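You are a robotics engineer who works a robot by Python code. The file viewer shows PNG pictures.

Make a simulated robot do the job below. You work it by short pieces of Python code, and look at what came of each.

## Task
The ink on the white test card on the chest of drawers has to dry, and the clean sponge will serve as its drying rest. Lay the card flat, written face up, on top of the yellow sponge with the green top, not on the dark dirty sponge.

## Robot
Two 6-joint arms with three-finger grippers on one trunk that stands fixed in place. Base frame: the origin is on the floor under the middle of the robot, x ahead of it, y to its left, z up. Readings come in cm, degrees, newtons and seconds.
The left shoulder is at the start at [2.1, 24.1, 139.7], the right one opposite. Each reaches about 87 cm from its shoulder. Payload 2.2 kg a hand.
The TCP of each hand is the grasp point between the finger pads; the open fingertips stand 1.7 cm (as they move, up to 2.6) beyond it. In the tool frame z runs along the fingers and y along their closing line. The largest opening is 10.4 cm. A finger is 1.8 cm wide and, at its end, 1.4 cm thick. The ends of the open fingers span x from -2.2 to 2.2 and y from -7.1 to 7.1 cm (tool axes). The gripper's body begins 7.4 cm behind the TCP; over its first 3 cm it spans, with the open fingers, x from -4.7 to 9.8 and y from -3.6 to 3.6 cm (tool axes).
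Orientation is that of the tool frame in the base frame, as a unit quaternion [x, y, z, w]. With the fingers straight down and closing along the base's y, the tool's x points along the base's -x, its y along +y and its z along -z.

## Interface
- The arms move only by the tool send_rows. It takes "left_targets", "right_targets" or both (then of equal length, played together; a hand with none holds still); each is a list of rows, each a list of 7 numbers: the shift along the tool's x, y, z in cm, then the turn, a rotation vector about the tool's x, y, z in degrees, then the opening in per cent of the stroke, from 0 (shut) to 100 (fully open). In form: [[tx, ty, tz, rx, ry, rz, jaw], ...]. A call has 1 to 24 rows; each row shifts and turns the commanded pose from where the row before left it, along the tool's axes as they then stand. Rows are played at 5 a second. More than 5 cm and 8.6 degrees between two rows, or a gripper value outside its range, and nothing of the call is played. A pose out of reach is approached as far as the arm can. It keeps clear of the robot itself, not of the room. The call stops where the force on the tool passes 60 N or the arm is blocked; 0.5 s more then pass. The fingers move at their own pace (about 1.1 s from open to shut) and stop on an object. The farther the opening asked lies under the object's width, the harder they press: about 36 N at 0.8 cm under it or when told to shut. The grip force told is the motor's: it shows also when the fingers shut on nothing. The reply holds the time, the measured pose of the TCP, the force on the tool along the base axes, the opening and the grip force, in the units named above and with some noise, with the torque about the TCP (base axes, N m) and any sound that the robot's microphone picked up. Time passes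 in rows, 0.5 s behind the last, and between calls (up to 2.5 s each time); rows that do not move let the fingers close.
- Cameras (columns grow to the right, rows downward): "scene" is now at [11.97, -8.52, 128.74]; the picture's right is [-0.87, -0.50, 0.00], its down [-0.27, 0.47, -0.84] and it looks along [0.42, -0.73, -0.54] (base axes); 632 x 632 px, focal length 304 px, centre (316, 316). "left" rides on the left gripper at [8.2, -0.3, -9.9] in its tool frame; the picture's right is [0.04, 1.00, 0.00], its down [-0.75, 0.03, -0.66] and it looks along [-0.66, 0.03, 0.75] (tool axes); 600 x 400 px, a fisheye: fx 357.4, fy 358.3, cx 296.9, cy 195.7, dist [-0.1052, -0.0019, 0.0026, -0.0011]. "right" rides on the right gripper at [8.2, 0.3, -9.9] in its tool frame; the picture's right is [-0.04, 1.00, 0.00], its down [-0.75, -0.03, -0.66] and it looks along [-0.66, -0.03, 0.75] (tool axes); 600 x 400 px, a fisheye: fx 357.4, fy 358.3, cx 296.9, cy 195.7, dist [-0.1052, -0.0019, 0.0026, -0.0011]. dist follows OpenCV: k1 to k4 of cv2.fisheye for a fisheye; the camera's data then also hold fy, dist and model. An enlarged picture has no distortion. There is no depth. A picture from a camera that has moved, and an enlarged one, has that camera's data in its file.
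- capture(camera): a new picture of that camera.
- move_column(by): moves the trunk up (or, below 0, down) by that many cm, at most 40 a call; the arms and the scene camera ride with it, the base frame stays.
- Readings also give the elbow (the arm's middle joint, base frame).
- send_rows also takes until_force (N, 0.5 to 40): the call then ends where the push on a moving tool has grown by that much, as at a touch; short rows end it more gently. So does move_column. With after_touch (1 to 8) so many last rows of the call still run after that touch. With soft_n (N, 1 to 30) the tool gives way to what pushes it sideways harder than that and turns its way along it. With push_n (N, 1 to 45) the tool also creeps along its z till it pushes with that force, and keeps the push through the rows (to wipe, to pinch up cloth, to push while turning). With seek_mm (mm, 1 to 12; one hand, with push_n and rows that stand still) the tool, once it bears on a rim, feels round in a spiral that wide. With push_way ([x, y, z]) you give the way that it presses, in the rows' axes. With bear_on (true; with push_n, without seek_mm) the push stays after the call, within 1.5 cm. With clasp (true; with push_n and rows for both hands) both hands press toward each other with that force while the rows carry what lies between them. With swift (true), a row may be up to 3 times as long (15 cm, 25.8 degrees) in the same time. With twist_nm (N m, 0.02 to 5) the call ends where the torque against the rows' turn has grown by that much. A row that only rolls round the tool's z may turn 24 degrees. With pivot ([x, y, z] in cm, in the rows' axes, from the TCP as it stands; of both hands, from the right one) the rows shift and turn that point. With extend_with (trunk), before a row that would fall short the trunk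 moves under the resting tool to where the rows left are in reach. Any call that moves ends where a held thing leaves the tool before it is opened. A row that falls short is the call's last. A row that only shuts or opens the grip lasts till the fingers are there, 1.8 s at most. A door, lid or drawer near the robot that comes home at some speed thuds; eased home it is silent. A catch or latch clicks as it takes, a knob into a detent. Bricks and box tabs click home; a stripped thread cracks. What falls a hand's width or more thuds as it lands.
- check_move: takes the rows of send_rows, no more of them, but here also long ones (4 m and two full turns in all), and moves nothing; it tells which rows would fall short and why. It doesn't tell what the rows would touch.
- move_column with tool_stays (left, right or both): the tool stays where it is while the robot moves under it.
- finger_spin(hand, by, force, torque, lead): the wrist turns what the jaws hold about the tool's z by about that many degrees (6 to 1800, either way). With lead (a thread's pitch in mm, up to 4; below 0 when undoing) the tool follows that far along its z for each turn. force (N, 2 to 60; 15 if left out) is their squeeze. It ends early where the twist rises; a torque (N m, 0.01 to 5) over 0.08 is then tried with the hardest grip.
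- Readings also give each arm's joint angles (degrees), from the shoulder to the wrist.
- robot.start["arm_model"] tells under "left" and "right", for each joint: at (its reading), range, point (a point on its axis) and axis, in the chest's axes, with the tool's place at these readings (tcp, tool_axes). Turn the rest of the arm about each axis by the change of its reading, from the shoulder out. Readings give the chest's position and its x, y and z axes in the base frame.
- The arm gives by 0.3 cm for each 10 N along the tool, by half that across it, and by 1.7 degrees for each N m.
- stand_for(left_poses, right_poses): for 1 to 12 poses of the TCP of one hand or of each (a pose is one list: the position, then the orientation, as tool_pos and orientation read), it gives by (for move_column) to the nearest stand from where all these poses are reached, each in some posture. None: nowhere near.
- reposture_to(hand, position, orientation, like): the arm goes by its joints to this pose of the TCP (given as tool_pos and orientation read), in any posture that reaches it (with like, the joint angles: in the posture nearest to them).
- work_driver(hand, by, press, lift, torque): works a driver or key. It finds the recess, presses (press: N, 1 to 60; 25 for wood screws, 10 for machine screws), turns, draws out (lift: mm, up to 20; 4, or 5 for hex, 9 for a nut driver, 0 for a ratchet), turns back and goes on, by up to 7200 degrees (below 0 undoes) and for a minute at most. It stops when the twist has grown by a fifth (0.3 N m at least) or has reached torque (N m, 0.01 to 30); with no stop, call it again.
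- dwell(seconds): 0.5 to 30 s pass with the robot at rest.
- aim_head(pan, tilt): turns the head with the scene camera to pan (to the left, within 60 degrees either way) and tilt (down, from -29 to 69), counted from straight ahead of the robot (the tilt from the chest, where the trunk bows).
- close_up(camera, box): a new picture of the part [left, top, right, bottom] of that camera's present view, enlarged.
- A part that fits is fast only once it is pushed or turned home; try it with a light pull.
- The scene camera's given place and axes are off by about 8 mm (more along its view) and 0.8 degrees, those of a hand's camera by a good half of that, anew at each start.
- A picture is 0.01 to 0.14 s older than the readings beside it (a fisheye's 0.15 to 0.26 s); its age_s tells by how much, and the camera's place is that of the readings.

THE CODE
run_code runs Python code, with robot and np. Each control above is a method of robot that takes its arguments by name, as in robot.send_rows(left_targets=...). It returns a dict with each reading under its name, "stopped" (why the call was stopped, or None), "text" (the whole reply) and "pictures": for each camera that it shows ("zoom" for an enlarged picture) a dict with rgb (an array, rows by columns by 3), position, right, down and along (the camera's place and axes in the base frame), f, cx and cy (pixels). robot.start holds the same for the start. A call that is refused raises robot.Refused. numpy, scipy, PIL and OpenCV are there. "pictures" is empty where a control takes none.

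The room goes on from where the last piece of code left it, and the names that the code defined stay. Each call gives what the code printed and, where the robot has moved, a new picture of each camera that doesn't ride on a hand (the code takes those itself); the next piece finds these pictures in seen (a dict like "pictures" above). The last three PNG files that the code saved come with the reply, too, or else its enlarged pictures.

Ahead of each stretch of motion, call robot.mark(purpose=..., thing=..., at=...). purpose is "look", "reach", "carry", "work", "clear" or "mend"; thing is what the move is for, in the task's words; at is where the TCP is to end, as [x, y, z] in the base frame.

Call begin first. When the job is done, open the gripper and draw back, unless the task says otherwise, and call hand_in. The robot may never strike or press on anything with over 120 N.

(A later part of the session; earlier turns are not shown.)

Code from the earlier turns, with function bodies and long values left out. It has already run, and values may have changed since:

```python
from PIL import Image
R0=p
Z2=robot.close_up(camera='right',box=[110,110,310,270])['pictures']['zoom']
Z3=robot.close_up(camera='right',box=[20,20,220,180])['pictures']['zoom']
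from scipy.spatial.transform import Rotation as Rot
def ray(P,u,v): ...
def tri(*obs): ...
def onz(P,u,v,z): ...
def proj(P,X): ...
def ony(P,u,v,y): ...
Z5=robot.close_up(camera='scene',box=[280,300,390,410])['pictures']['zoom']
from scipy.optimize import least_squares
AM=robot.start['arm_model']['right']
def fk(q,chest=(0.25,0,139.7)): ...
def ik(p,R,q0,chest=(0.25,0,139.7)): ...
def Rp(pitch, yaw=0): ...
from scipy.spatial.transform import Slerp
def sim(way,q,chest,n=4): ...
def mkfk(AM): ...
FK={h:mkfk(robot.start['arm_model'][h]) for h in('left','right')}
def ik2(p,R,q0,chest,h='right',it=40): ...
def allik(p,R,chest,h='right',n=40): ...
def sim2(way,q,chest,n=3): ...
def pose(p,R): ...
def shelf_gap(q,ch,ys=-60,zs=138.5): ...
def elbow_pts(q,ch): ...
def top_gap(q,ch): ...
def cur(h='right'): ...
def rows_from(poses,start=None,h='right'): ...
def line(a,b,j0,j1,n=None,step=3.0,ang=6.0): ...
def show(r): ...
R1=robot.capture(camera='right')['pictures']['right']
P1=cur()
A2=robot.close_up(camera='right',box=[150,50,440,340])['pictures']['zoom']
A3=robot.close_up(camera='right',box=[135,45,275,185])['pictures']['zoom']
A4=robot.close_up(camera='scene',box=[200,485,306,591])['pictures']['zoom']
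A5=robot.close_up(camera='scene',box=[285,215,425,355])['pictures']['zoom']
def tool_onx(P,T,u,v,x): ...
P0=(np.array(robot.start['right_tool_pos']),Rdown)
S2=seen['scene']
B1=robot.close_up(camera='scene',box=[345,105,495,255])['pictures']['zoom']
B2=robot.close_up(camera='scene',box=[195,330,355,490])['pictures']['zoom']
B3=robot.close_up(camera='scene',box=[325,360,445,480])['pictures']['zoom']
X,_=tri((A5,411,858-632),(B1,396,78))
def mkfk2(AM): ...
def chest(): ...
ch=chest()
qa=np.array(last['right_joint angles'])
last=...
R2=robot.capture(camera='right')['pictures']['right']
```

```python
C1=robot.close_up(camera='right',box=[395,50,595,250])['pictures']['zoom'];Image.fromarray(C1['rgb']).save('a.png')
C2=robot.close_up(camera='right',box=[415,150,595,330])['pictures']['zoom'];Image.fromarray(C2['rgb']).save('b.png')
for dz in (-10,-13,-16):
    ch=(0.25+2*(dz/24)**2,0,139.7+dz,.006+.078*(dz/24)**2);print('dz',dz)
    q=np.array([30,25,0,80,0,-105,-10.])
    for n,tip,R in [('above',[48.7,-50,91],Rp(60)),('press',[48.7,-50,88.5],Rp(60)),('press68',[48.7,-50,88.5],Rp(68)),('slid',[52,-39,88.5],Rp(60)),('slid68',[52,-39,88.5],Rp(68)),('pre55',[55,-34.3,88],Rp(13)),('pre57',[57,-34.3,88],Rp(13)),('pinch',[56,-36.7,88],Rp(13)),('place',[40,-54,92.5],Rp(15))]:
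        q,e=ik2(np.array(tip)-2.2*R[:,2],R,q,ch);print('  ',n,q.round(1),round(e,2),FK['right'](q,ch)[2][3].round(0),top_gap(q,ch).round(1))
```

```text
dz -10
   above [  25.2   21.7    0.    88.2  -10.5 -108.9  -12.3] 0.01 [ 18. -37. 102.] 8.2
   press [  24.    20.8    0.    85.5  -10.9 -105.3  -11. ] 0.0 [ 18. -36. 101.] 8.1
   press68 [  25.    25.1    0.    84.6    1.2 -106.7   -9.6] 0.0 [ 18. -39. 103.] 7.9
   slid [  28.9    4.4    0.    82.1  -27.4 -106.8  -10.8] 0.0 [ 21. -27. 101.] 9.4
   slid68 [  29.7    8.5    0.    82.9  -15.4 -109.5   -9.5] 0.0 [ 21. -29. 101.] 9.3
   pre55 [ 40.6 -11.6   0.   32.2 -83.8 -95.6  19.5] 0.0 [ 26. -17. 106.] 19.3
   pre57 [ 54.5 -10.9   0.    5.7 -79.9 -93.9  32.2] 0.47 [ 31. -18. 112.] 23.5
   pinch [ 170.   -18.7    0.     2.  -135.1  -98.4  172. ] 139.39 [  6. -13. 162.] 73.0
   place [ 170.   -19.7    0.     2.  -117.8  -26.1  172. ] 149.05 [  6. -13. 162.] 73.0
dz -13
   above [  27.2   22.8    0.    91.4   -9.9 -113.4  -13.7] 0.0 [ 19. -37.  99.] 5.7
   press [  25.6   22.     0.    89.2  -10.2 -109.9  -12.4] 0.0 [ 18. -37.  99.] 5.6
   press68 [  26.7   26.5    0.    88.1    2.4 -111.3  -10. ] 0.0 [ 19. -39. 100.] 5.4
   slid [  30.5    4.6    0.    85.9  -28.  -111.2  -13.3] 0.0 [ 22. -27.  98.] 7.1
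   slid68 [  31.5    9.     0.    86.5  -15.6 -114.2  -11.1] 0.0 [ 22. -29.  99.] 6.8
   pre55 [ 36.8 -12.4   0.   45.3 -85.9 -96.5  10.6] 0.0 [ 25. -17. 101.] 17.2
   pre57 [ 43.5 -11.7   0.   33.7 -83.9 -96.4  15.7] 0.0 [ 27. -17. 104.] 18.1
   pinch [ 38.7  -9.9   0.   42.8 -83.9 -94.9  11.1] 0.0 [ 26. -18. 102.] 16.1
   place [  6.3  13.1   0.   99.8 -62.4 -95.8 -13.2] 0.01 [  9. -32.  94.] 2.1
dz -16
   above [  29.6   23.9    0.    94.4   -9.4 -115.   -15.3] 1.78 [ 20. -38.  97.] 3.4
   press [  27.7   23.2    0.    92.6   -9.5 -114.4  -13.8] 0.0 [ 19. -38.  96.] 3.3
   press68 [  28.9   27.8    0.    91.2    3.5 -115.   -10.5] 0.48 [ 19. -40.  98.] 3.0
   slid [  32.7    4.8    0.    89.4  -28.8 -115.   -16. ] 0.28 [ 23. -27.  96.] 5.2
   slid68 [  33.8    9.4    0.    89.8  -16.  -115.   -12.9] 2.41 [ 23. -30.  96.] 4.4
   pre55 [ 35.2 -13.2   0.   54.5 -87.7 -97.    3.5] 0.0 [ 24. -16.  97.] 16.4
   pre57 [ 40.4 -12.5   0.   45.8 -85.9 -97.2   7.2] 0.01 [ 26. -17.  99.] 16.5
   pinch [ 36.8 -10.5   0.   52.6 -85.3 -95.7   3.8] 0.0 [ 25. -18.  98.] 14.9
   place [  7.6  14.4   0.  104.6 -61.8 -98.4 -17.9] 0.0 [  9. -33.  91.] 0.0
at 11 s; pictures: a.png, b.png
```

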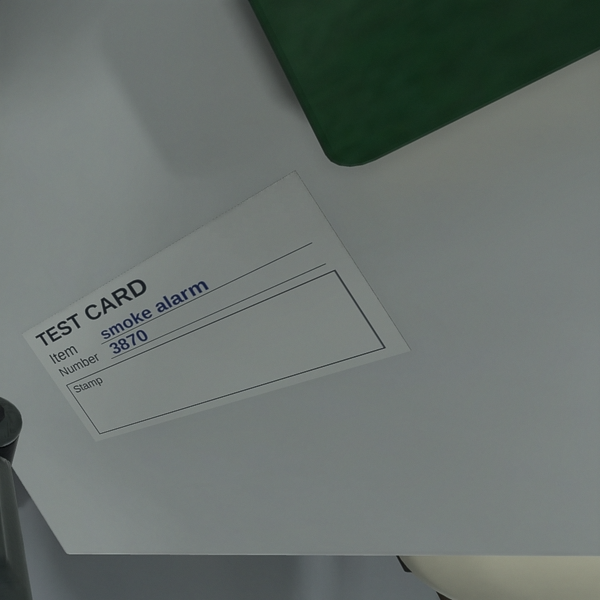

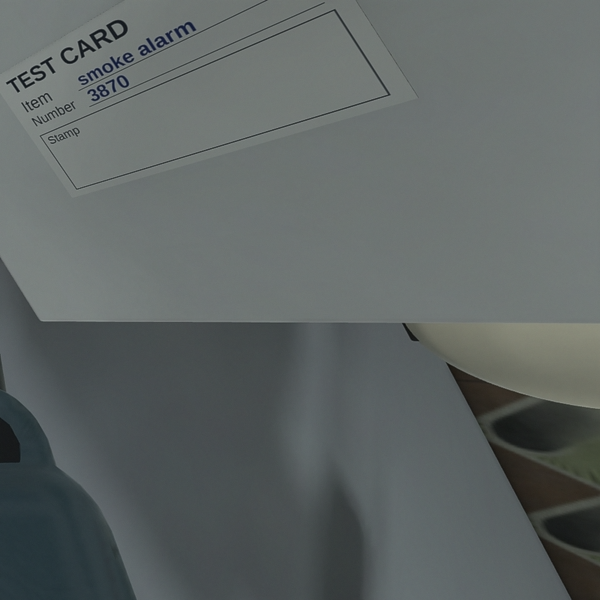

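```python
print('B',tri((Z2,298,151),(A3,401,116),(C1,410,351)))
print('C',tri((Z2,113,166),(A3,115,145),(C1,295,171)))
print('D',tri((Z2,220,386),(A3,269,537),(C1,21,334)))
print('A',tri((Z2,371,376),(C1,97,442)))
print('corner',tri((Z2,547,460),(C1,66,553)))
print('edge',onz(C1,66,553,87.9),onz(C1,598,555,87.9),onz(Z2,548,458,87.9),onz(Z2,520,0,87.9),onz(A2,350,100,87.9))
print('floor thing top',tri((R0,449,47),(R1,464,20)))
robot.mark(purpose='reach',thing='white test card',at=[50,-56,104])
last=robot.move_column(by=14,tool_stays='right');show(last)
```

```text
B (array([ 42.48, -46.91,  87.72]), [0.13, 0.31, 0.43])
C (array([ 42.92, -54.55,  87.64]), [0.15, 0.29, 0.44])
D (array([ 55.48, -53.79,  87.94]), [0.22, 0.27, 0.48])
A (array([ 55.18, -46.16,  87.95]), [0.3, 0.3])
corner (array([ 62.32, -37.94,  87.63]), [0.35, 0.35])
edge [ 62.54 -37.9   87.9 ] [ 41.19 -37.73  87.9 ] [ 61.3  -37.88  87.9 ] [ 36.49 -37.56  87.9 ] [ 45.74 -37.76  87.9 ]
floor thing top (array([46.56,  2.17, 37.96]), [0.14, 0.14])
stopped None
time_s: 14.1
left_tool_pos: [57.21, 24.11, 92.66]
left_force: [0.4, -0.2, 0.3]
right_tool_pos: [49.9, -56.04, 104.03]
right_orientation: [-0.358, 0.863, -0.329, 0.137]
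right_force: [0.2, -0.4, 0.3]
right_wrist_torque: [0.02, -0.01, 0.01]
right_grip_width: 0.0
right_grasp_force: 27.2
right_joint angles: [13.8, 51.0, 0.0, 106.6, 20.3, -88.1, -37.7]
right_elbow: [10.39, -50.91, 109.2]
chest position: [0.63, -0.02, 129.67]
chest axes: [[0.9997, 0.0, -0.0231], [0.0, 1.0, 0.0001], [0.0231, -0.0001, 0.9997]]
at 14 s; pictures: scene
```

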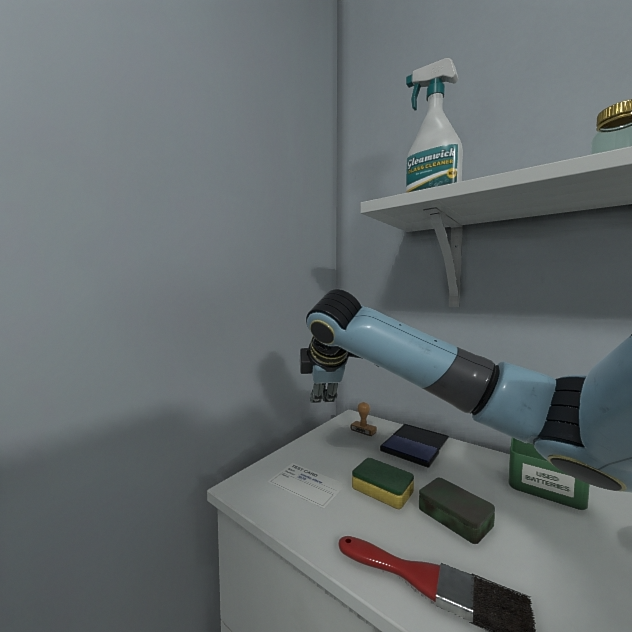

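```python
def T(tip,R,L=2.2): return (np.array(tip,float)-L*R[:,2],R)
def chk(poses):
    c=robot.check_move(right_targets=rows_from(poses));return c['text']
for pit in (68,75,82):
    print(pit,chk([(*T([48.7,-50,91],Rp(pit)),0),(*T([48.7,-50,88.3],Rp(pit)),0),(*T([51,-39,88.3],Rp(pit)),0),(*T([51,-39,89.5],Rp(pit-5)),0)]))
base=[(*T([48.7,-50,91],Rp(68)),0),(*T([51,-39,89],Rp(68)),0),(*T([53,-35.5,90.5],Rp(45)),0)]
for x in (52,53.5,55,56):
    for yt in (-34.5,-33.5):
        print(x,yt,chk(base+[(*T([x,yt,89.5],Rp(28)),20),(*T([x,yt,88],Rp(13)),20),(*T([x,-37,88],Rp(13)),20)]))
```

```text
68 every row is in reach
75 every row is in reach
82 every row is in reach
52 -34.5 right hand would fall short: row 4, 5 (row 4: the arm would meet the robot's body; short by 0.3 cm and 2.0 degrees; another posture of the arm reaches the last pose; with extend_with the robot looks for a place from which the rows are in reach)
52 -33.5 right hand would fall short: row 4, 5 (row 4: the arm would meet the robot's body; short by 0.9 cm and 5.0 degrees; another posture of the arm reaches the last pose; with extend_with the robot looks for a place from which the rows are in reach)
53.5 -34.5 every row is in reach
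53.5 -33.5 right hand would fall short: row 5 (row 5: the arm would meet the robot's body; short by 2.2 cm and 17.0 degrees; another posture of the arm reaches the last pose; with extend_with the robot looks for a place from which the rows are in reach)
55 -34.5 every row is in reach
55 -33.5 every row is in reach
56 -34.5 every row is in reach
56 -33.5 every row is in reach
at 14 s; pictures: scene
```

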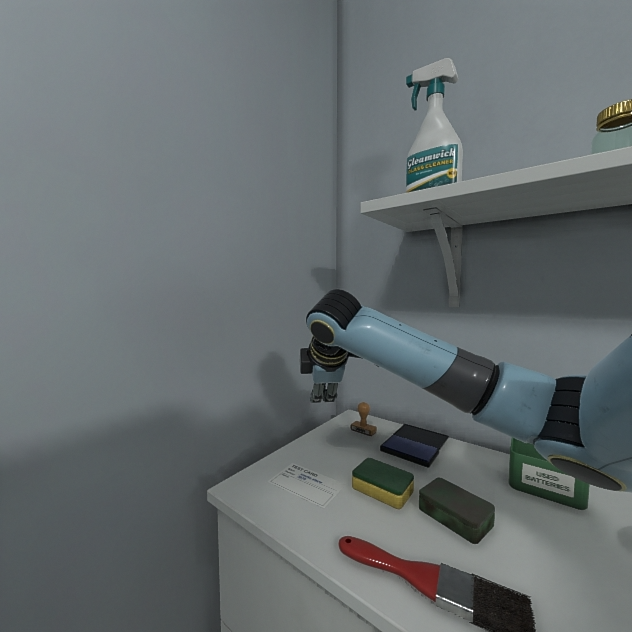

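```python
def ease(a,b,j0,j1,n,ctrl=None):
    (p0,Ra),(p1,Rb)=a,b;p0=np.array(p0,float);p1=np.array(p1,float);sl=Slerp([0,1],Rot.from_matrix([Ra,Rb]));out=[]
    for t in np.linspace(0,1,n+1)[1:]:
        s=min(1,0.4*t+0.6*(3*t*t-2*t**3))
        p=p0*(1-s)+p1*s if ctrl is None else (1-s)**2*p0+2*s*(1-s)*np.array(ctrl,float)+s*s*p1
        out.append((p,sl(s).as_matrix(),j0*(1-t)+j1*t))
    return out
goal=T([47.7,-50.9,89.8],Rp(75))
rows=rows_from(ease(cur(),goal,0,0,10,ctrl=[48,-51,98]))
print(np.array(rows).round(1));print(robot.check_move(right_targets=rows)['text'])
robot.mark(purpose='reach',thing='white test card',at=[float(x) for x in goal[0]])
last=robot.send_rows(right_targets=rows);show(last)
P3=cur();R3=robot.capture(camera='right')['pictures']['right'];Image.fromarray(R3['rgb']).save('r3.png')
D1=robot.close_up(camera='scene',box=[245,425,355,535])['pictures']['zoom'];Image.fromarray(D1['rgb']).save('a.png')
D2=robot.close_up(camera='right',box=[160,0,440,280])['pictures']['zoom'];Image.fromarray(D2['rgb']).save('b.png')
```

```text
[[-0.2  0.9  0.1 -1.4  1.2  2.3  0. ]
 [-0.3  1.3  0.3 -2.2  1.9  3.4  0. ]
 [-0.3  1.5  0.5 -2.7  2.3  4.3  0. ]
 [-0.2  1.6  0.7 -3.1  2.6  4.9  0. ]
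 [-0.   1.6  0.9 -3.3  2.8  5.2  0. ]
 [ 0.1  1.4  1.  -3.3  2.8  5.2  0. ]
 [ 0.1  1.1  1.1 -3.1  2.6  4.9  0. ]
 [ 0.1  0.8  1.1 -2.7  2.3  4.3  0. ]
 [ 0.1  0.5  0.9 -2.2  1.9  3.4  0. ]
 [ 0.   0.3  0.6 -1.4  1.2  2.3  0. ]]
every row is in reach
stopped None
time_s: 16.5
left_tool_pos: [57.22, 24.09, 92.7]
left_force: [0.4, -0.2, -0.7]
right_tool_pos: [47.93, -50.24, 91.86]
right_orientation: [0.003, 0.991, -0.132, 0.0]
right_force: [0.1, 0.9, -0.3]
right_wrist_torque: [0.03, 0.01, -0.03]
right_grip_width: 0.0
right_grasp_force: 26.9
right_joint angles: [25.2, 31.1, 0.0, 85.5, 14.2, -108.7, -7.5]
right_elbow: [17.57, -41.96, 103.94]
right joints allow a turn about the tool's z of: [180.0, -160.0]
chest position: [0.64, -0.02, 129.67]
chest axes: [[0.9997, 0.0, -0.0231], [0.0, 1.0, 0.0002], [0.0231, -0.0002, 0.9997]]
at 17 s; pictures: scene, r3.png, a.png, b.png
```

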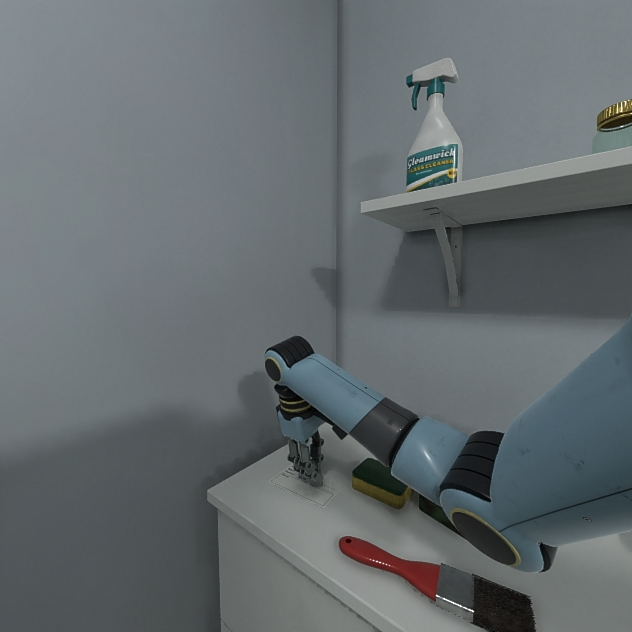

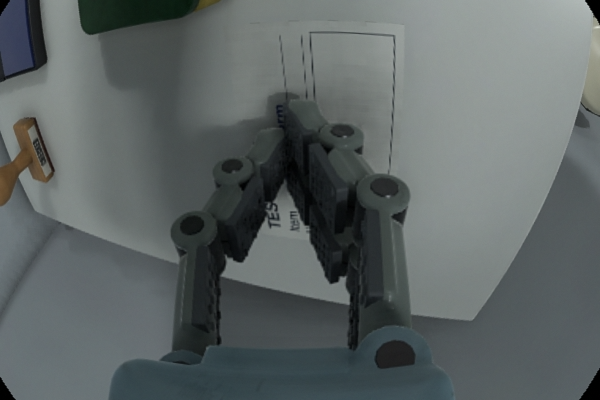

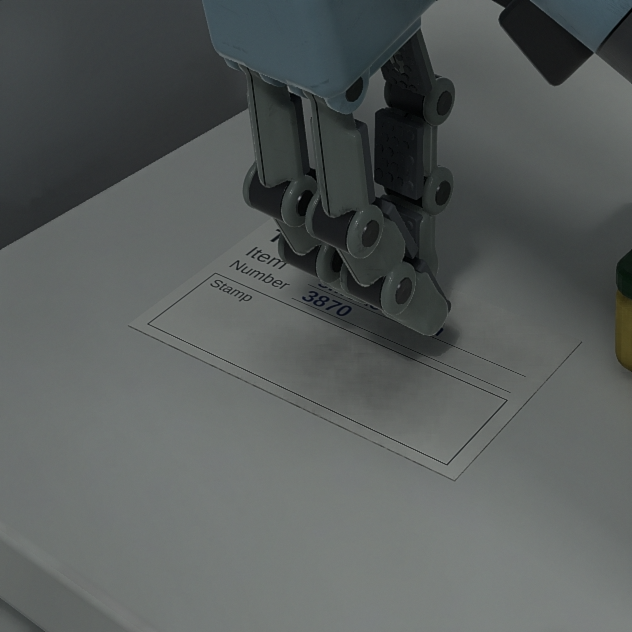

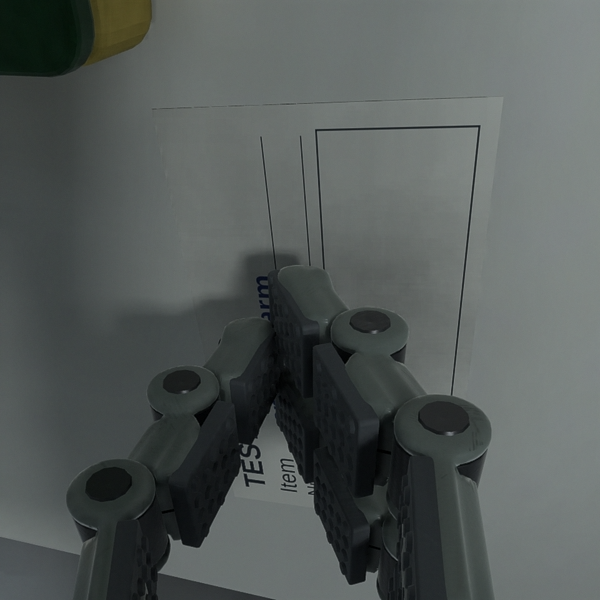

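```python
def adj(P,c):
    Q=dict(P);M=np.array([P['right'],P['down'],P['along']]).T
    Q['position']=np.array(P['position'])+M@c[:3]
    M2=M@Rot.from_rotvec(c[3:6],degrees=True).as_matrix()
    Q['right'],Q['down'],Q['along']=M2.T
    return Q
OBS={'A':[(Z2,371,376),(C1,97,442)],
'B':[(Z2,298,151),(A3,401,116),(C1,410,351),(D2,504,97)],
'C':[(Z2,113,166),(A3,115,145),(C1,295,171),(D2,152,109)],
'D':[(Z2,220,386),(A3,269,537),(C1,21,334)],
'b1':[(Z2,361,369),(C1,100,433)],
'b2':[(Z2,291,163),(A3,391,138),(C1,385,347),(D2,479,126)],
'b3':[(Z2,208,170),(A3,263,151),(C1,335,270),(D2,316,130)],
'b4':[(Z2,292,374),(A3,380,515),(C1,67,385)],
'K':[(Z2,547,461),(C1,66,553),(R3,472,320)]}
def ba(OBS,zt=None):
    names=list(OBS)
    def f(x):
        c=x[:6];z=x[6];res=list(c[:3]/.4)+list(c[3:]/.45)
        if zt is not None: res.append((z-zt)/.1)
        for i,n in enumerate(names):
            X=np.r_[x[7+2*i:9+2*i],z]
            for P,u,v in OBS[n]:
                o,d=ray(adj(P,c),u,v);res+=list(np.cross(X-o,d)/.12)
        a=adj(A2,c);b=adj(R0,c)
        for (P,Tt,s,p) in [(a,P1,(113,354),(462,286)),(a,P1,(188,247),(385,186)),(b,P0,(108,251),(483,213))]:
            s_=tool_onx(P,Tt,*s,1.0);p_=tool_onx(P,Tt,*p,2.3);res.append((s_[1]+p_[1])/.15)
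        return np.array(res)
    x0=np.r_[np.zeros(6),87.9,np.concatenate([onz(*OBS[n][0],87.9)[:2] for n in names])]
    s=least_squares(f,x0)
    print('cam',s.x[:6],'z',s.x[6].round(2),'rms',np.sqrt(np.mean(s.fun**2)).round(2))
    print({n:s.x[7+2*i:9+2*i] for i,n in enumerate(names)})
    return s.x[:6],s.x[6]
CAL,ZT=ba(OBS)
print('edge',onz(adj(C1,CAL),66,553,ZT),onz(adj(C1,CAL),598,555,ZT),[onz(adj(R3,CAL),*p,ZT) for p in[(472,320),(540,215),(580,100)]])
for n,u,v,x in [('s k1',113,354,1.0),('s k2',188,247,1.0),('s tip in',285,192,.9),('p k1',462,286,2.3),('p k2',385,186,2.3),('p tip in',281,135,2.2),('p tip mid',315,128,2.0),('p tip out',342,133,2.0)]:
    print(n,tool_onx(adj(A2,CAL),P1,u,v,x))
```

```text
cam [ 0.19 -0.13 -0.03 -0.5   0.45 -0.08] z 87.66 rms 0.48
{'A': array([ 55.37, -45.7 ]), 'B': array([ 42.58, -46.56]), 'C': array([ 43.02, -54.17]), 'D': array([ 55.81, -53.42]), 'b1': array([ 54.9 , -46.16]), 'b2': array([ 43.11, -46.94]), 'b3': array([ 43.32, -50.35]), 'b4': array([ 55.04, -49.61]), 'K': array([ 62.35, -37.5 ])}
edge [ 62.28 -37.44  87.66] [ 40.82 -37.47  87.66] [array([ 62.42, -37.67,  87.66]), array([ 51.03, -37.35,  87.66]), array([ 43.83, -37.48,  87.66])]
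s k1 [ 1.   -2.74 -2.9 ]
s k2 [ 1.   -1.9  -0.02]
s tip in [ 0.9  -0.03  2.07]
p k1 [ 2.3   2.75 -2.97]
p k2 [ 2.3   1.91 -0.12]
p tip in [ 2.2  -0.05  2.22]
p tip mid [2.   0.68 2.9 ]
p tip out [2.   1.26 2.62]
at 17 s; pictures: none, as the robot has not moved
```

```python
p,R=cur();poses=[]
for k in range(3): p=p+[0,.12,-.28];poses.append((p,R,0))
for k in range(13): p=p+[0,0,-.1];poses.append((p,R,0))
robot.mark(purpose='reach',thing='white test card',at=[47.9,-49.9,90.4])
last=robot.send_rows(right_targets=rows_from(poses),until_force=2.5);show(last)
P4=cur()
E1=robot.close_up(camera='scene',box=[245,425,355,535])['pictures']['zoom'];Image.fromarray(E1['rgb']).save('a.png')
E2=robot.close_up(camera='right',box=[160,0,440,280])['pictures']['zoom'];Image.fromarray(E2['rgb']).save('b.png')
```

```text
stopped stopped in row 9 (right hand): the force on the tool changed by as much as was asked; the commanded pose now lies on the row's line, as far along as the tool got
time_s: 18.8
left_tool_pos: [57.2, 24.11, 92.71]
left_force: [-0.4, 0.0, 0.4]
right_tool_pos: [47.76, -49.89, 90.58]
right_orientation: [0.002, 0.991, -0.132, 0.0]
right_force: [-0.7, 0.8, 2.4]
right_wrist_torque: [-0.02, 0.02, -0.01]
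right_grip_width: 0.0
right_grasp_force: 27.0
right_joint angles: [24.5, 30.2, 0.0, 84.6, 13.3, -107.0, -7.5]
right_elbow: [16.8, -41.35, 103.48]
right joints allow a turn about the tool's z of: [180.0, -160.0]
chest position: [0.61, -0.0, 129.67]
chest axes: [[0.9997, 0.0, -0.0228], [0.0, 1.0, -0.0001], [0.0228, 0.0, 0.9997]]
stopped in row 9 (right hand): the force on the tool changed by as much as was asked; the commanded pose now lies on the row's line, as far along as the tool got
at 19 s; pictures: scene, a.png, b.png
```

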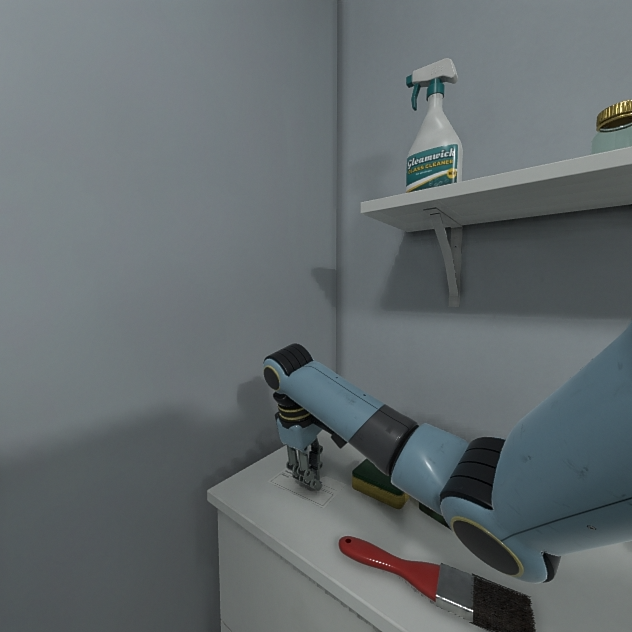

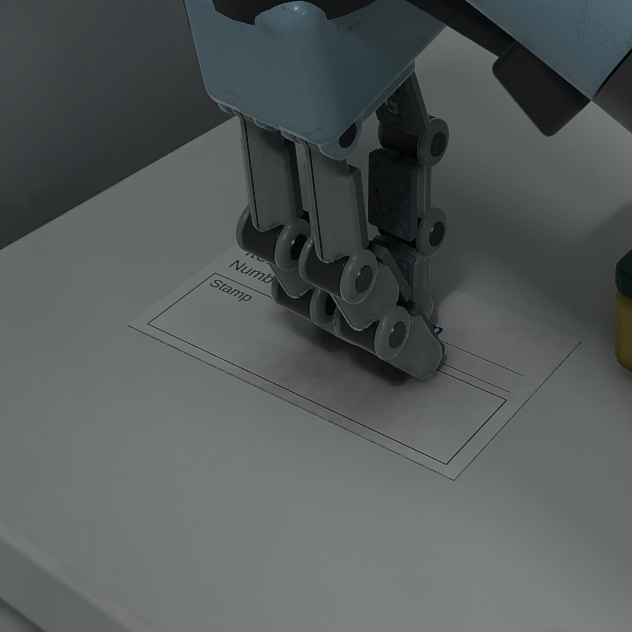

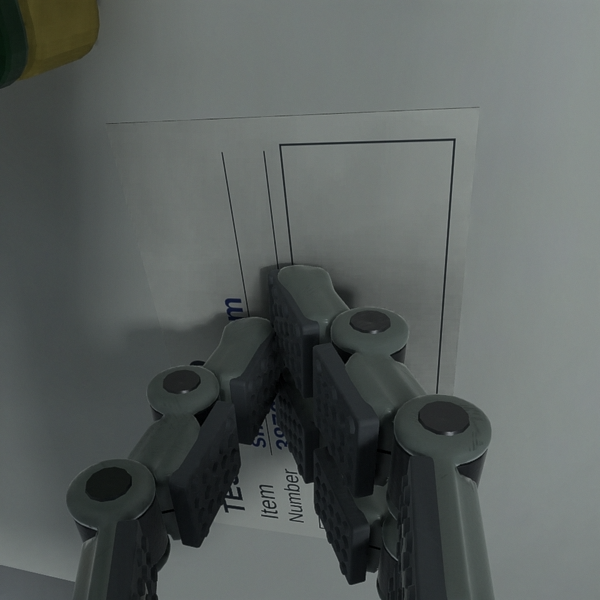

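```python
def slide(d,n,f=4):
    p,R=cur();d=np.array(d,float)
    rows=[[float(x) for x in np.r_[R.T@d/n,0,0,0,0]]]*n
    return robot.send_rows(right_targets=rows,push_n=f,push_way=[float(x) for x in R.T@np.array([0,0,-1.])])
robot.mark(purpose='work',thing='white test card',at=[50.9,-38.9,90.5])
last=slide([0.85,3.0,0],5);show(last)
P5=cur()
F1=robot.close_up(camera='scene',box=[225,425,345,545])['pictures']['zoom'];Image.fromarray(F1['rgb']).save('a.png')
F2=robot.close_up(camera='right',box=[160,0,440,280])['pictures']['zoom'];Image.fromarray(F2['rgb']).save('b.png')
```

```text
stopped None
time_s: 20.3
left_tool_pos: [57.2, 24.13, 92.71]
left_force: [-0.2, 0.6, 0.2]
right_tool_pos: [48.68, -47.05, 90.55]
right_orientation: [0.002, 0.991, -0.133, 0.001]
right_force: [-1.3, -0.6, 3.4]
right_wrist_torque: [0.0, -0.01, 0.01]
right_grip_width: 0.0
right_grasp_force: 26.8
right_joint angles: [25.5, 25.8, 0.0, 85.6, 8.8, -108.9, -7.3]
right_elbow: [18.3, -38.96, 102.68]
right joints allow a turn about the tool's z of: [180.0, -160.0]
chest position: [0.61, 0.01, 129.67]
chest axes: [[0.9997, 0.0, -0.0228], [0.0, 1.0, -0.0001], [0.0228, 0.0001, 0.9997]]
at 20 s; pictures: scene, a.png, b.png
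```

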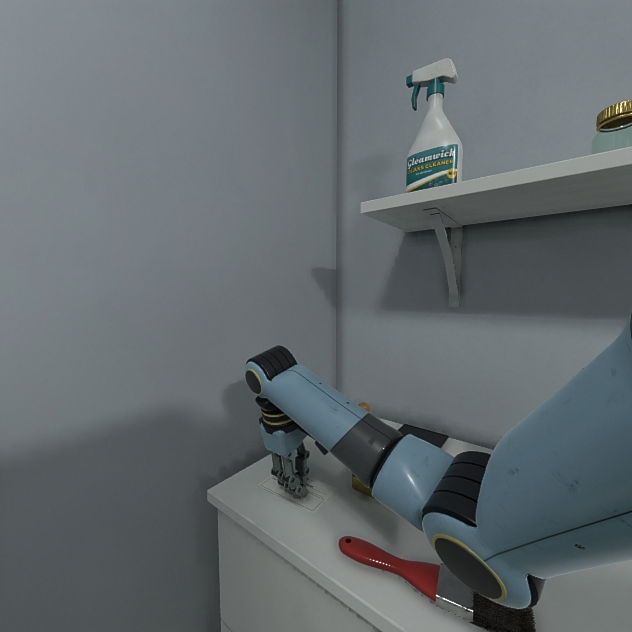

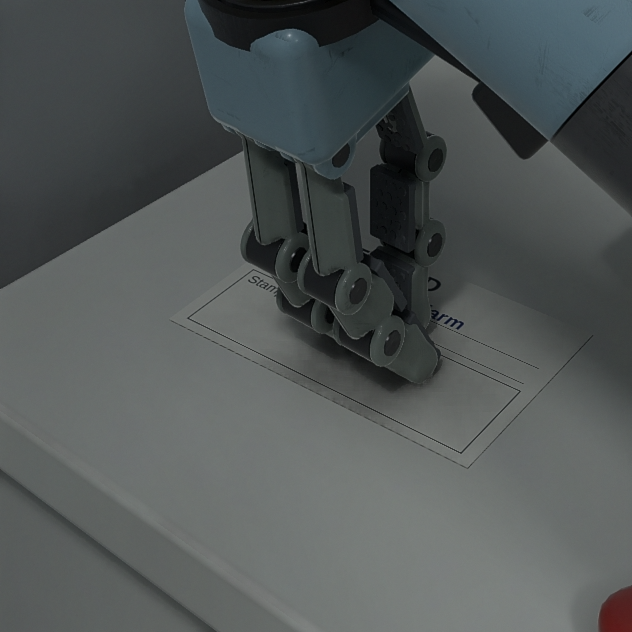

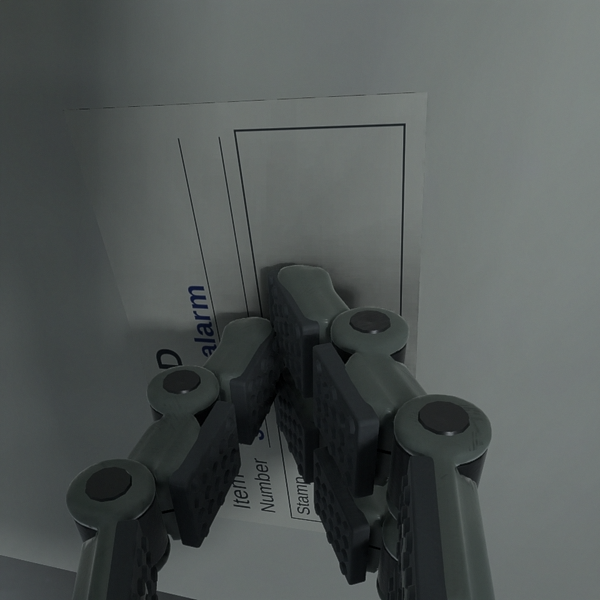

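```python
CAL,ZT=ba({**OBS,'B':OBS['B']+[(E2,480,107)],'C':OBS['C']+[(E2,106,123)],'b2':OBS['b2']+[(E2,455,139)],'b3':OBS['b3']+[(E2,280,145)]},zt=87.8)
def card_pts(P,pts,z=None): return [onz(adj(P,CAL),u,v,ZT if z is None else z)[:2] for u,v in pts]
print(card_pts(E2,[(480,107),(106,123),(455,139),(280,145)]))
print(card_pts(F2,[(428,92),(64,110),(405,124),(235,130)]))
print(P5[0]-P4[0])
print([onz(E1,*p,ZT)[:2] for p in[(128,325),(455,480),(582,341)]],[onz(F1,*p,ZT)[:2] for p in[(169,320),(468,468),(593,335)]])
```

```text
cam [ 0.21 -0.07 -0.14 -0.44  0.37 -0.09] z 87.81 rms 0.49
{'A': array([ 55.25, -45.73]), 'B': array([ 42.49, -46.58]), 'C': array([ 42.93, -54.18]), 'D': array([ 55.7 , -53.44]), 'b1': array([ 54.78, -46.19]), 'b2': array([ 43.02, -46.96]), 'b3': array([ 43.23, -50.36]), 'b4': array([ 54.93, -49.62]), 'K': array([ 62.21, -37.55])}
[array([ 42.41, -46.66]), array([ 42.9 , -54.27]), array([ 42.96, -47.02]), array([ 43.19, -50.44])]
[array([ 43.1, -44.6]), array([ 43.58, -52.18]), array([ 43.64, -44.96]), array([ 43.85, -48.35])]
[ 0.92  2.84 -0.03]
[array([ 54.31, -44.61]), array([ 41.74, -45.62]), array([ 42.28, -53.14])] [array([ 54.87, -42.6 ]), array([ 42.33, -43.63]), array([ 42.86, -51.13])]
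at 20 s; pictures: none, as the robot has not moved
```

```python
last=slide([1.3,4.2,0],5,f=7);show(last)
P6=cur()
G1=robot.close_up(camera='scene',box=[205,425,325,545])['pictures']['zoom'];Image.fromarray(G1['rgb']).save('a.png')
G2=robot.close_up(camera='right',box=[160,0,440,280])['pictures']['zoom'];Image.fromarray(G2['rgb']).save('b.png')
```

```text
stopped None
time_s: 21.8
left_tool_pos: [57.29, 24.06, 92.75]
left_force: [0.1, -0.3, -0.3]
right_tool_pos: [50.03, -42.9, 90.49]
right_orientation: [0.002, 0.991, -0.134, 0.002]
right_force: [-0.1, -2.2, 5.2]
right_wrist_torque: [-0.04, -0.01, 0.03]
right_grip_width: 0.0
right_grasp_force: 26.5
right_joint angles: [27.2, 19.3, 0.0, 85.9, 2.2, -110.7, -7.3]
right_elbow: [19.5, -35.14, 102.08]
right joints allow a turn about the tool's z of: [180.0, -160.0]
chest position: [0.58, 0.01, 129.67]
chest axes: [[0.9997, 0.0, -0.0226], [0.0, 1.0, -0.0001], [0.0226, 0.0001, 0.9997]]
at 22 s; pictures: scene, a.png, b.png
```

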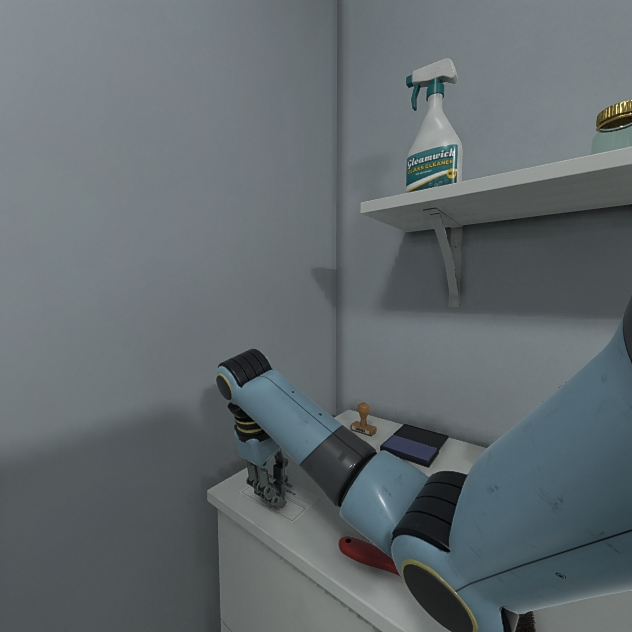

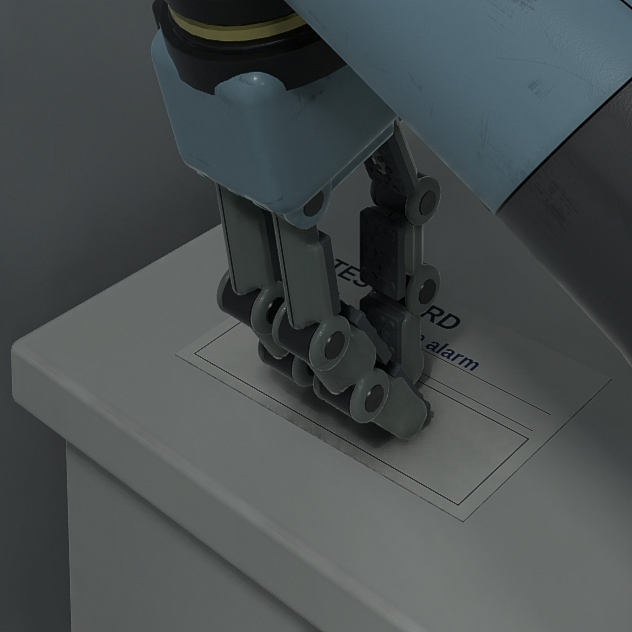

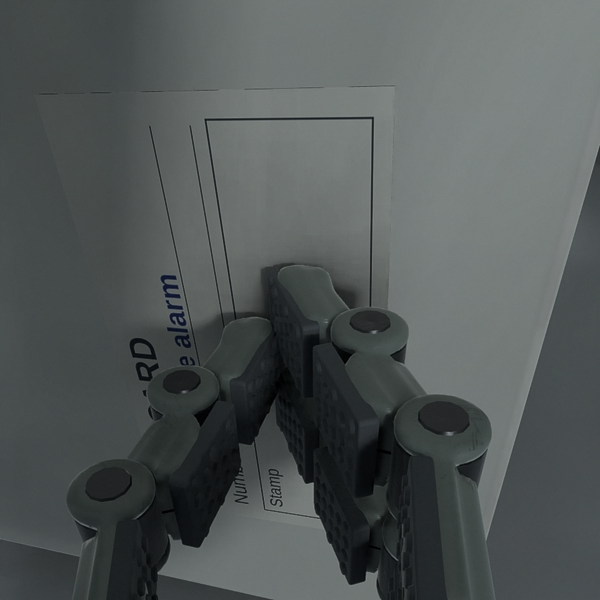

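```python
print(card_pts(G2,[(395,86),(35,94),(373,118),(206,119),(264,510)]),P6[0]-P5[0])
print('edge',card_pts(G2,[(599,150),(530,425),(490,590)]))
print('contact',P6[0]+P6[1]@[0,.9,2.6])
```

```text
[array([ 44.11, -41.03]), array([ 44.39, -48.6 ]), array([ 44.65, -41.4 ]), array([ 44.76, -44.78]), array([ 56.56, -44.4 ])] [ 1.35  4.15 -0.06]
edge [array([ 45.05, -37.35]), array([ 51.46, -37.14]), array([ 58.48, -36.86])]
contact [ 50.04 -42.72  87.74]
at 22 s; pictures: none, as the robot has not moved
```

```python
p,R=cur()
way=[[-.1,-.15,.55],[-.55,-.8,.85],[-1.05,-1.55,.85],[-1.35,-2.0,.55],[-1.4,-2.1,.3],[-1.4,-2.1,.15],[-1.4,-2.1,.05]]
robot.mark(purpose='mend',thing='white test card',at=[float(x) for x in p+way[-1]])
last=robot.send_rows(right_targets=rows_from([(p+np.array(w),R,0) for w in way]));show(last)
H0=robot.close_up(camera='right',box=[160,0,440,280])['pictures']['zoom'];Image.fromarray(H0['rgb']).save('c.png')
P7=cur()
```

```text
stopped None
time_s: 23.6
left_tool_pos: [57.3, 24.07, 92.75]
left_force: [0.1, -0.3, 0.0]
right_tool_pos: [48.69, -44.92, 90.62]
right_orientation: [0.001, 0.991, -0.132, 0.001]
right_force: [0.3, 1.4, 3.1]
right_wrist_torque: [0.07, -0.02, -0.02]
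right_grip_width: 0.0
right_grasp_force: 26.8
right_joint angles: [25.2, 23.2, 0.0, 87.5, 6.6, -110.4, -6.7]
right_elbow: [18.29, -37.38, 102.25]
right joints allow a turn about the tool's z of: [180.0, -160.0]
chest position: [0.6, 0.02, 129.68]
chest axes: [[0.9997, 0.0, -0.0227], [0.0, 1.0, -0.0001], [0.0227, 0.0001, 0.9997]]
at 24 s; pictures: scene, c.png
```

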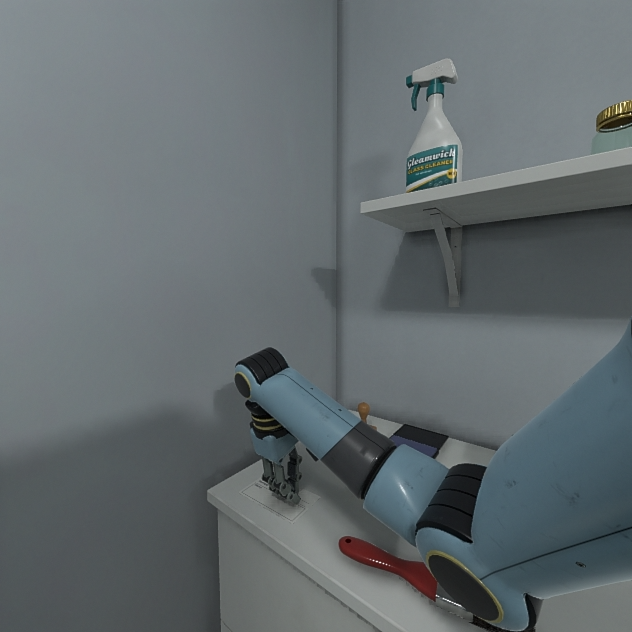

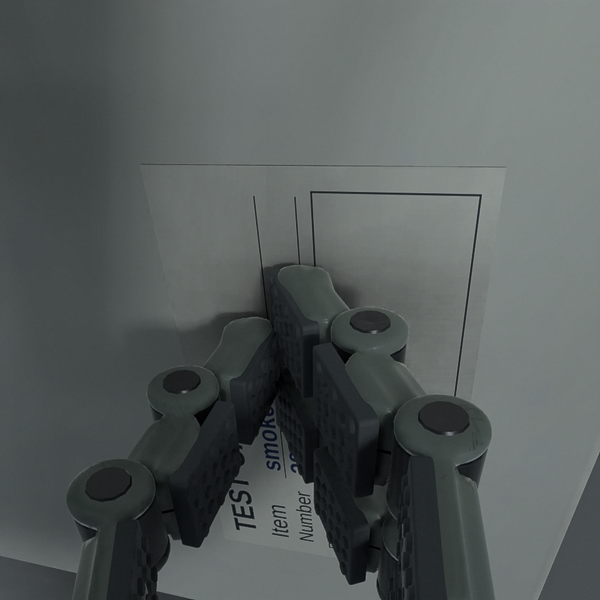

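```python
print(card_pts(H0,[(506,168),(140,164),(481,195),(311,192)]))
robot.mark(purpose='work',thing='white test card',at=[50.6,-38.7,90.5])
last=slide([1.9,6.25,0],7,f=6);show(last)
P8=cur()
I1=robot.close_up(camera='scene',box=[190,440,310,560])['pictures']['zoom'];Image.fromarray(I1['rgb']).save('a.png')
I2=robot.close_up(camera='right',box=[160,0,440,280])['pictures']['zoom'];Image.fromarray(I2['rgb']).save('b.png')
```

```text
[array([ 44.11, -41.03]), array([ 44.37, -48.68]), array([ 44.63, -41.4 ]), array([ 44.76, -44.82])]
stopped None
time_s: 25.5
left_tool_pos: [57.3, 24.07, 92.75]
left_force: [-0.2, -0.5, 0.5]
right_tool_pos: [50.49, -38.7, 90.51]
right_orientation: [0.002, 0.991, -0.135, 0.0]
right_force: [-1.1, -2.5, 5.1]
right_wrist_torque: [-0.06, 0.05, 0.05]
right_grip_width: 0.0
right_grasp_force: 27.5
right_joint angles: [27.9, 13.3, 0.0, 86.8, -3.8, -112.4, -7.1]
right_elbow: [20.19, -31.77, 101.28]
right joints allow a turn about the tool's z of: [180.0, -160.0]
chest position: [0.59, 0.03, 129.67]
chest axes: [[0.9997, 0.0, -0.0226], [0.0, 1.0, -0.0002], [0.0226, 0.0002, 0.9997]]
at 25 s; pictures: scene, a.png, b.png
```

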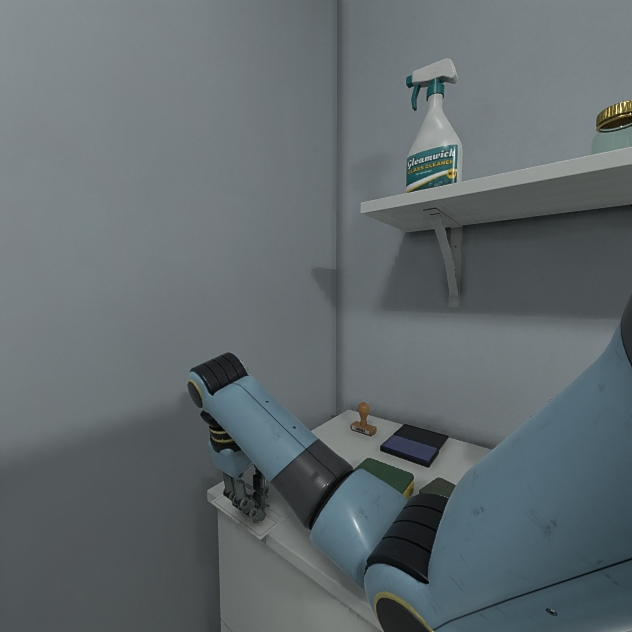

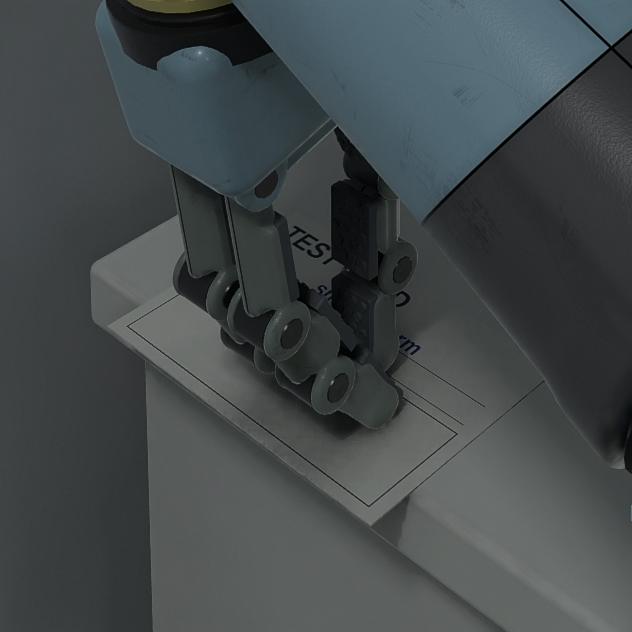

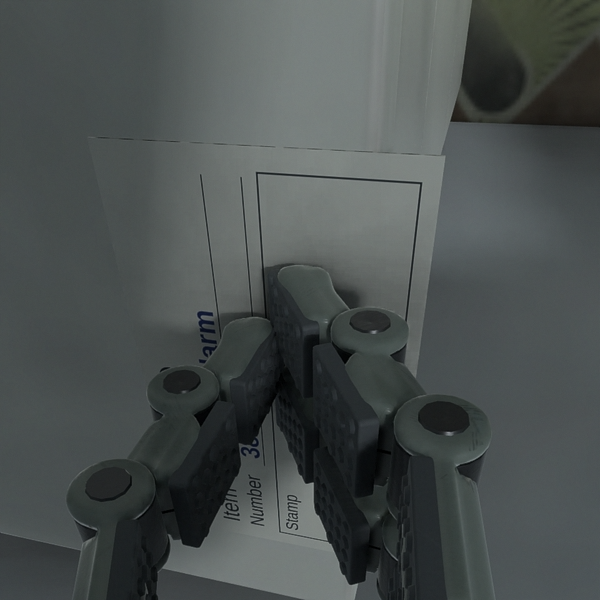

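```python
cp=card_pts(I2,[(446,155),(88,137),(421,182),(257,173),(280,533)]);print(cp)
print('yaw',np.degrees(np.arctan2(*(cp[4]-cp[3])[::-1])))
print('edge',card_pts(I2,[(365,148),(380,148),(392,148),(403,10)]),'slab bottom',card_pts(I2,[(419,150),(432,10)],ZT-2.2))
print('scene',[onz(I1,*p,ZT)[:2] for p in[(105,327),(371,525),(409,494),(143,305),(91,266),(560,615)]])
im=Image.fromarray(I2['rgb']).crop((300,60,500,260)).resize((800,800),Image.LANCZOS)
a=np.array(im).astype(float);a=np.clip((a-80)*4,0,255).astype('uint8');Image.fromarray(a).save('a.png')
# sponge outline
for zt in (90.8,91.0,91.2):
    print(zt,[onz(adj(Z3,CAL),*p,zt)[:2] for p in[(290,314),(375,314),(394,335),(442,445),(430,462),(362,463),(345,452),(274,335)]])
    print('  C1',[onz(adj(C1,CAL),*p,zt)[:2] for p in[(255,5),(325,150),(370,162),(595,50)]])
    print('  sc',[onz(B3,*p,zt)[:2] for p in[(165,190),(400,243),(425,238),(478,197),(465,186),(245,141),(218,143),(152,178)]])
```

```text
[array([ 45.83, -35.99]), array([ 45.77, -43.66]), array([ 46.35, -36.41]), array([ 46.35, -39.82]), array([ 58.31, -39.96])]
yaw -0.6495208888467398
edge [array([ 45.76, -37.55]), array([ 45.75, -37.26]), array([ 45.74, -37.02]), array([ 43.54, -37.  ])] slab bottom [array([ 46.41, -36.68]), array([ 43.8 , -36.69])]
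scene [array([ 57.8, -34.8]), array([ 45.17, -34.92]), array([ 45.15, -36.29]), array([ 57.75, -36.16]), array([ 60.84, -36.19]), array([ 39.24, -36.05])]
90.8 [array([ 32.01, -58.6 ]), array([ 32.18, -53.93]), array([ 33.34, -53.4 ]), array([ 40.53, -53.47]), array([ 41.82, -54.8 ]), array([ 41.72, -59.45]), array([ 40.82, -60.15]), array([ 33.09, -60.18])]
  C1 [array([ 41.69, -59.22]), array([ 41.74, -54.72]), array([ 41.09, -53.83]), array([ 37.59, -53.84])]
  sc [array([ 40.49, -52.94]), array([ 32.53, -53.37]), array([ 32.09, -54.23]), array([ 32.1 , -58.73]), array([ 32.82, -59.49]), array([ 40.83, -59.17]), array([ 41.49, -58.36]), array([ 41.43, -53.68])]
91.0 [array([ 31.95, -58.44]), array([ 32.12, -53.8 ]), array([ 33.27, -53.27]), array([ 40.42, -53.34]), array([ 41.69, -54.67]), array([ 41.6 , -59.28]), array([ 40.7 , -59.98]), array([ 33.03, -60.01])]
  C1 [array([ 41.66, -59.2 ]), array([ 41.72, -54.75]), array([ 41.07, -53.86]), array([ 37.61, -53.87])]
  sc [array([ 40.2 , -52.46]), array([ 32.33, -52.88]), array([ 31.89, -53.73]), array([ 31.91, -58.18]), array([ 32.62, -58.93]), array([ 40.54, -58.61]), array([ 41.2 , -57.81]), array([ 41.14, -53.19])]
91.2 [array([ 31.89, -58.28]), array([ 32.06, -53.67]), array([ 33.21, -53.14]), array([ 40.3 , -53.22]), array([ 41.56, -54.53]), array([ 41.47, -59.11]), array([ 40.58, -59.81]), array([ 32.96, -59.84])]
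  C1 [array([ 41.63, -59.18]), array([ 41.69, -54.77]), array([ 41.05, -53.89]), array([ 37.62, -53.9 ])]
  sc [array([ 39.92, -51.97]), array([ 32.13, -52.39]), array([ 31.7 , -53.23]), array([ 31.71, -57.64]), array([ 32.41, -58.38]), array([ 40.25, -58.06]), array([ 40.9 , -57.27]), array([ 40.84, -52.69])]
at 25 s; pictures: a.png
```

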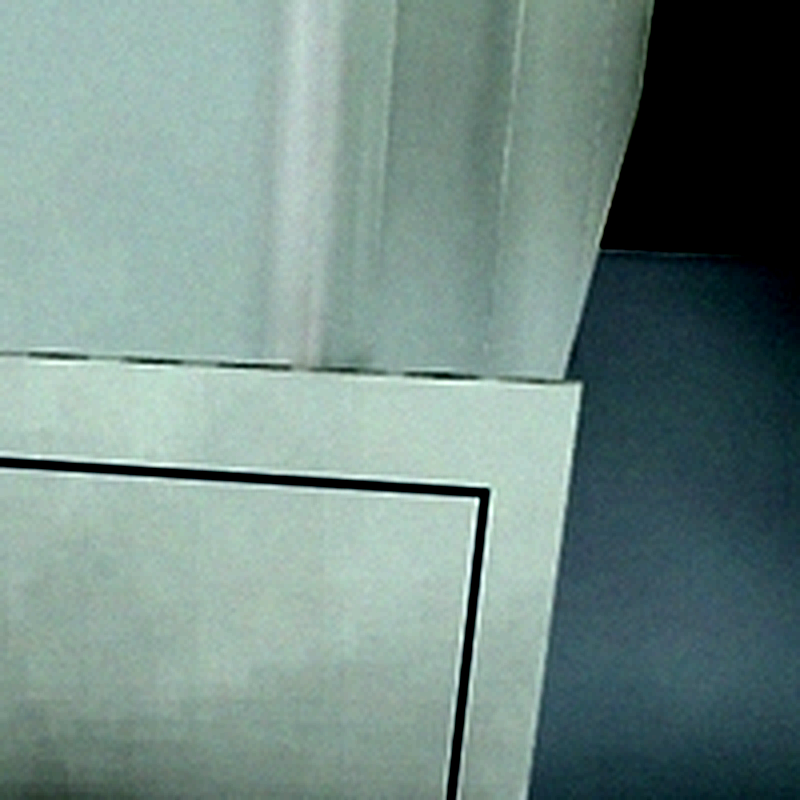

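```python
last=slide([0.15,0.72,0],2,f=5);show(last)
P9=cur()
J1=robot.close_up(camera='scene',box=[190,440,310,560])['pictures']['zoom'];Image.fromarray(J1['rgb']).save('a.png')
J2=robot.close_up(camera='right',box=[160,0,440,280])['pictures']['zoom'];Image.fromarray(J2['rgb']).save('b.png')
```

```text
stopped None
time_s: 26.3
left_tool_pos: [57.3, 24.05, 92.76]
left_force: [-0.2, 0.3, -1.5]
right_tool_pos: [50.62, -37.96, 90.54]
right_orientation: [0.002, 0.991, -0.134, 0.0]
right_force: [0.1, -1.8, 5.1]
right_wrist_torque: [-0.04, 0.01, 0.04]
right_grip_width: 0.0
right_grasp_force: 27.4
right_joint angles: [28.1, 12.3, 0.0, 86.8, -4.7, -112.5, -7.1]
right_elbow: [20.5, -31.43, 100.88]
right joints allow a turn about the tool's z of: [180.0, -160.0]
chest position: [0.58, -0.0, 129.67]
chest axes: [[0.9997, 0.0, -0.0226], [0.0, 1.0, 0.0], [0.0226, 0.0, 0.9997]]
at 26 s; pictures: scene, a.png, b.png
```

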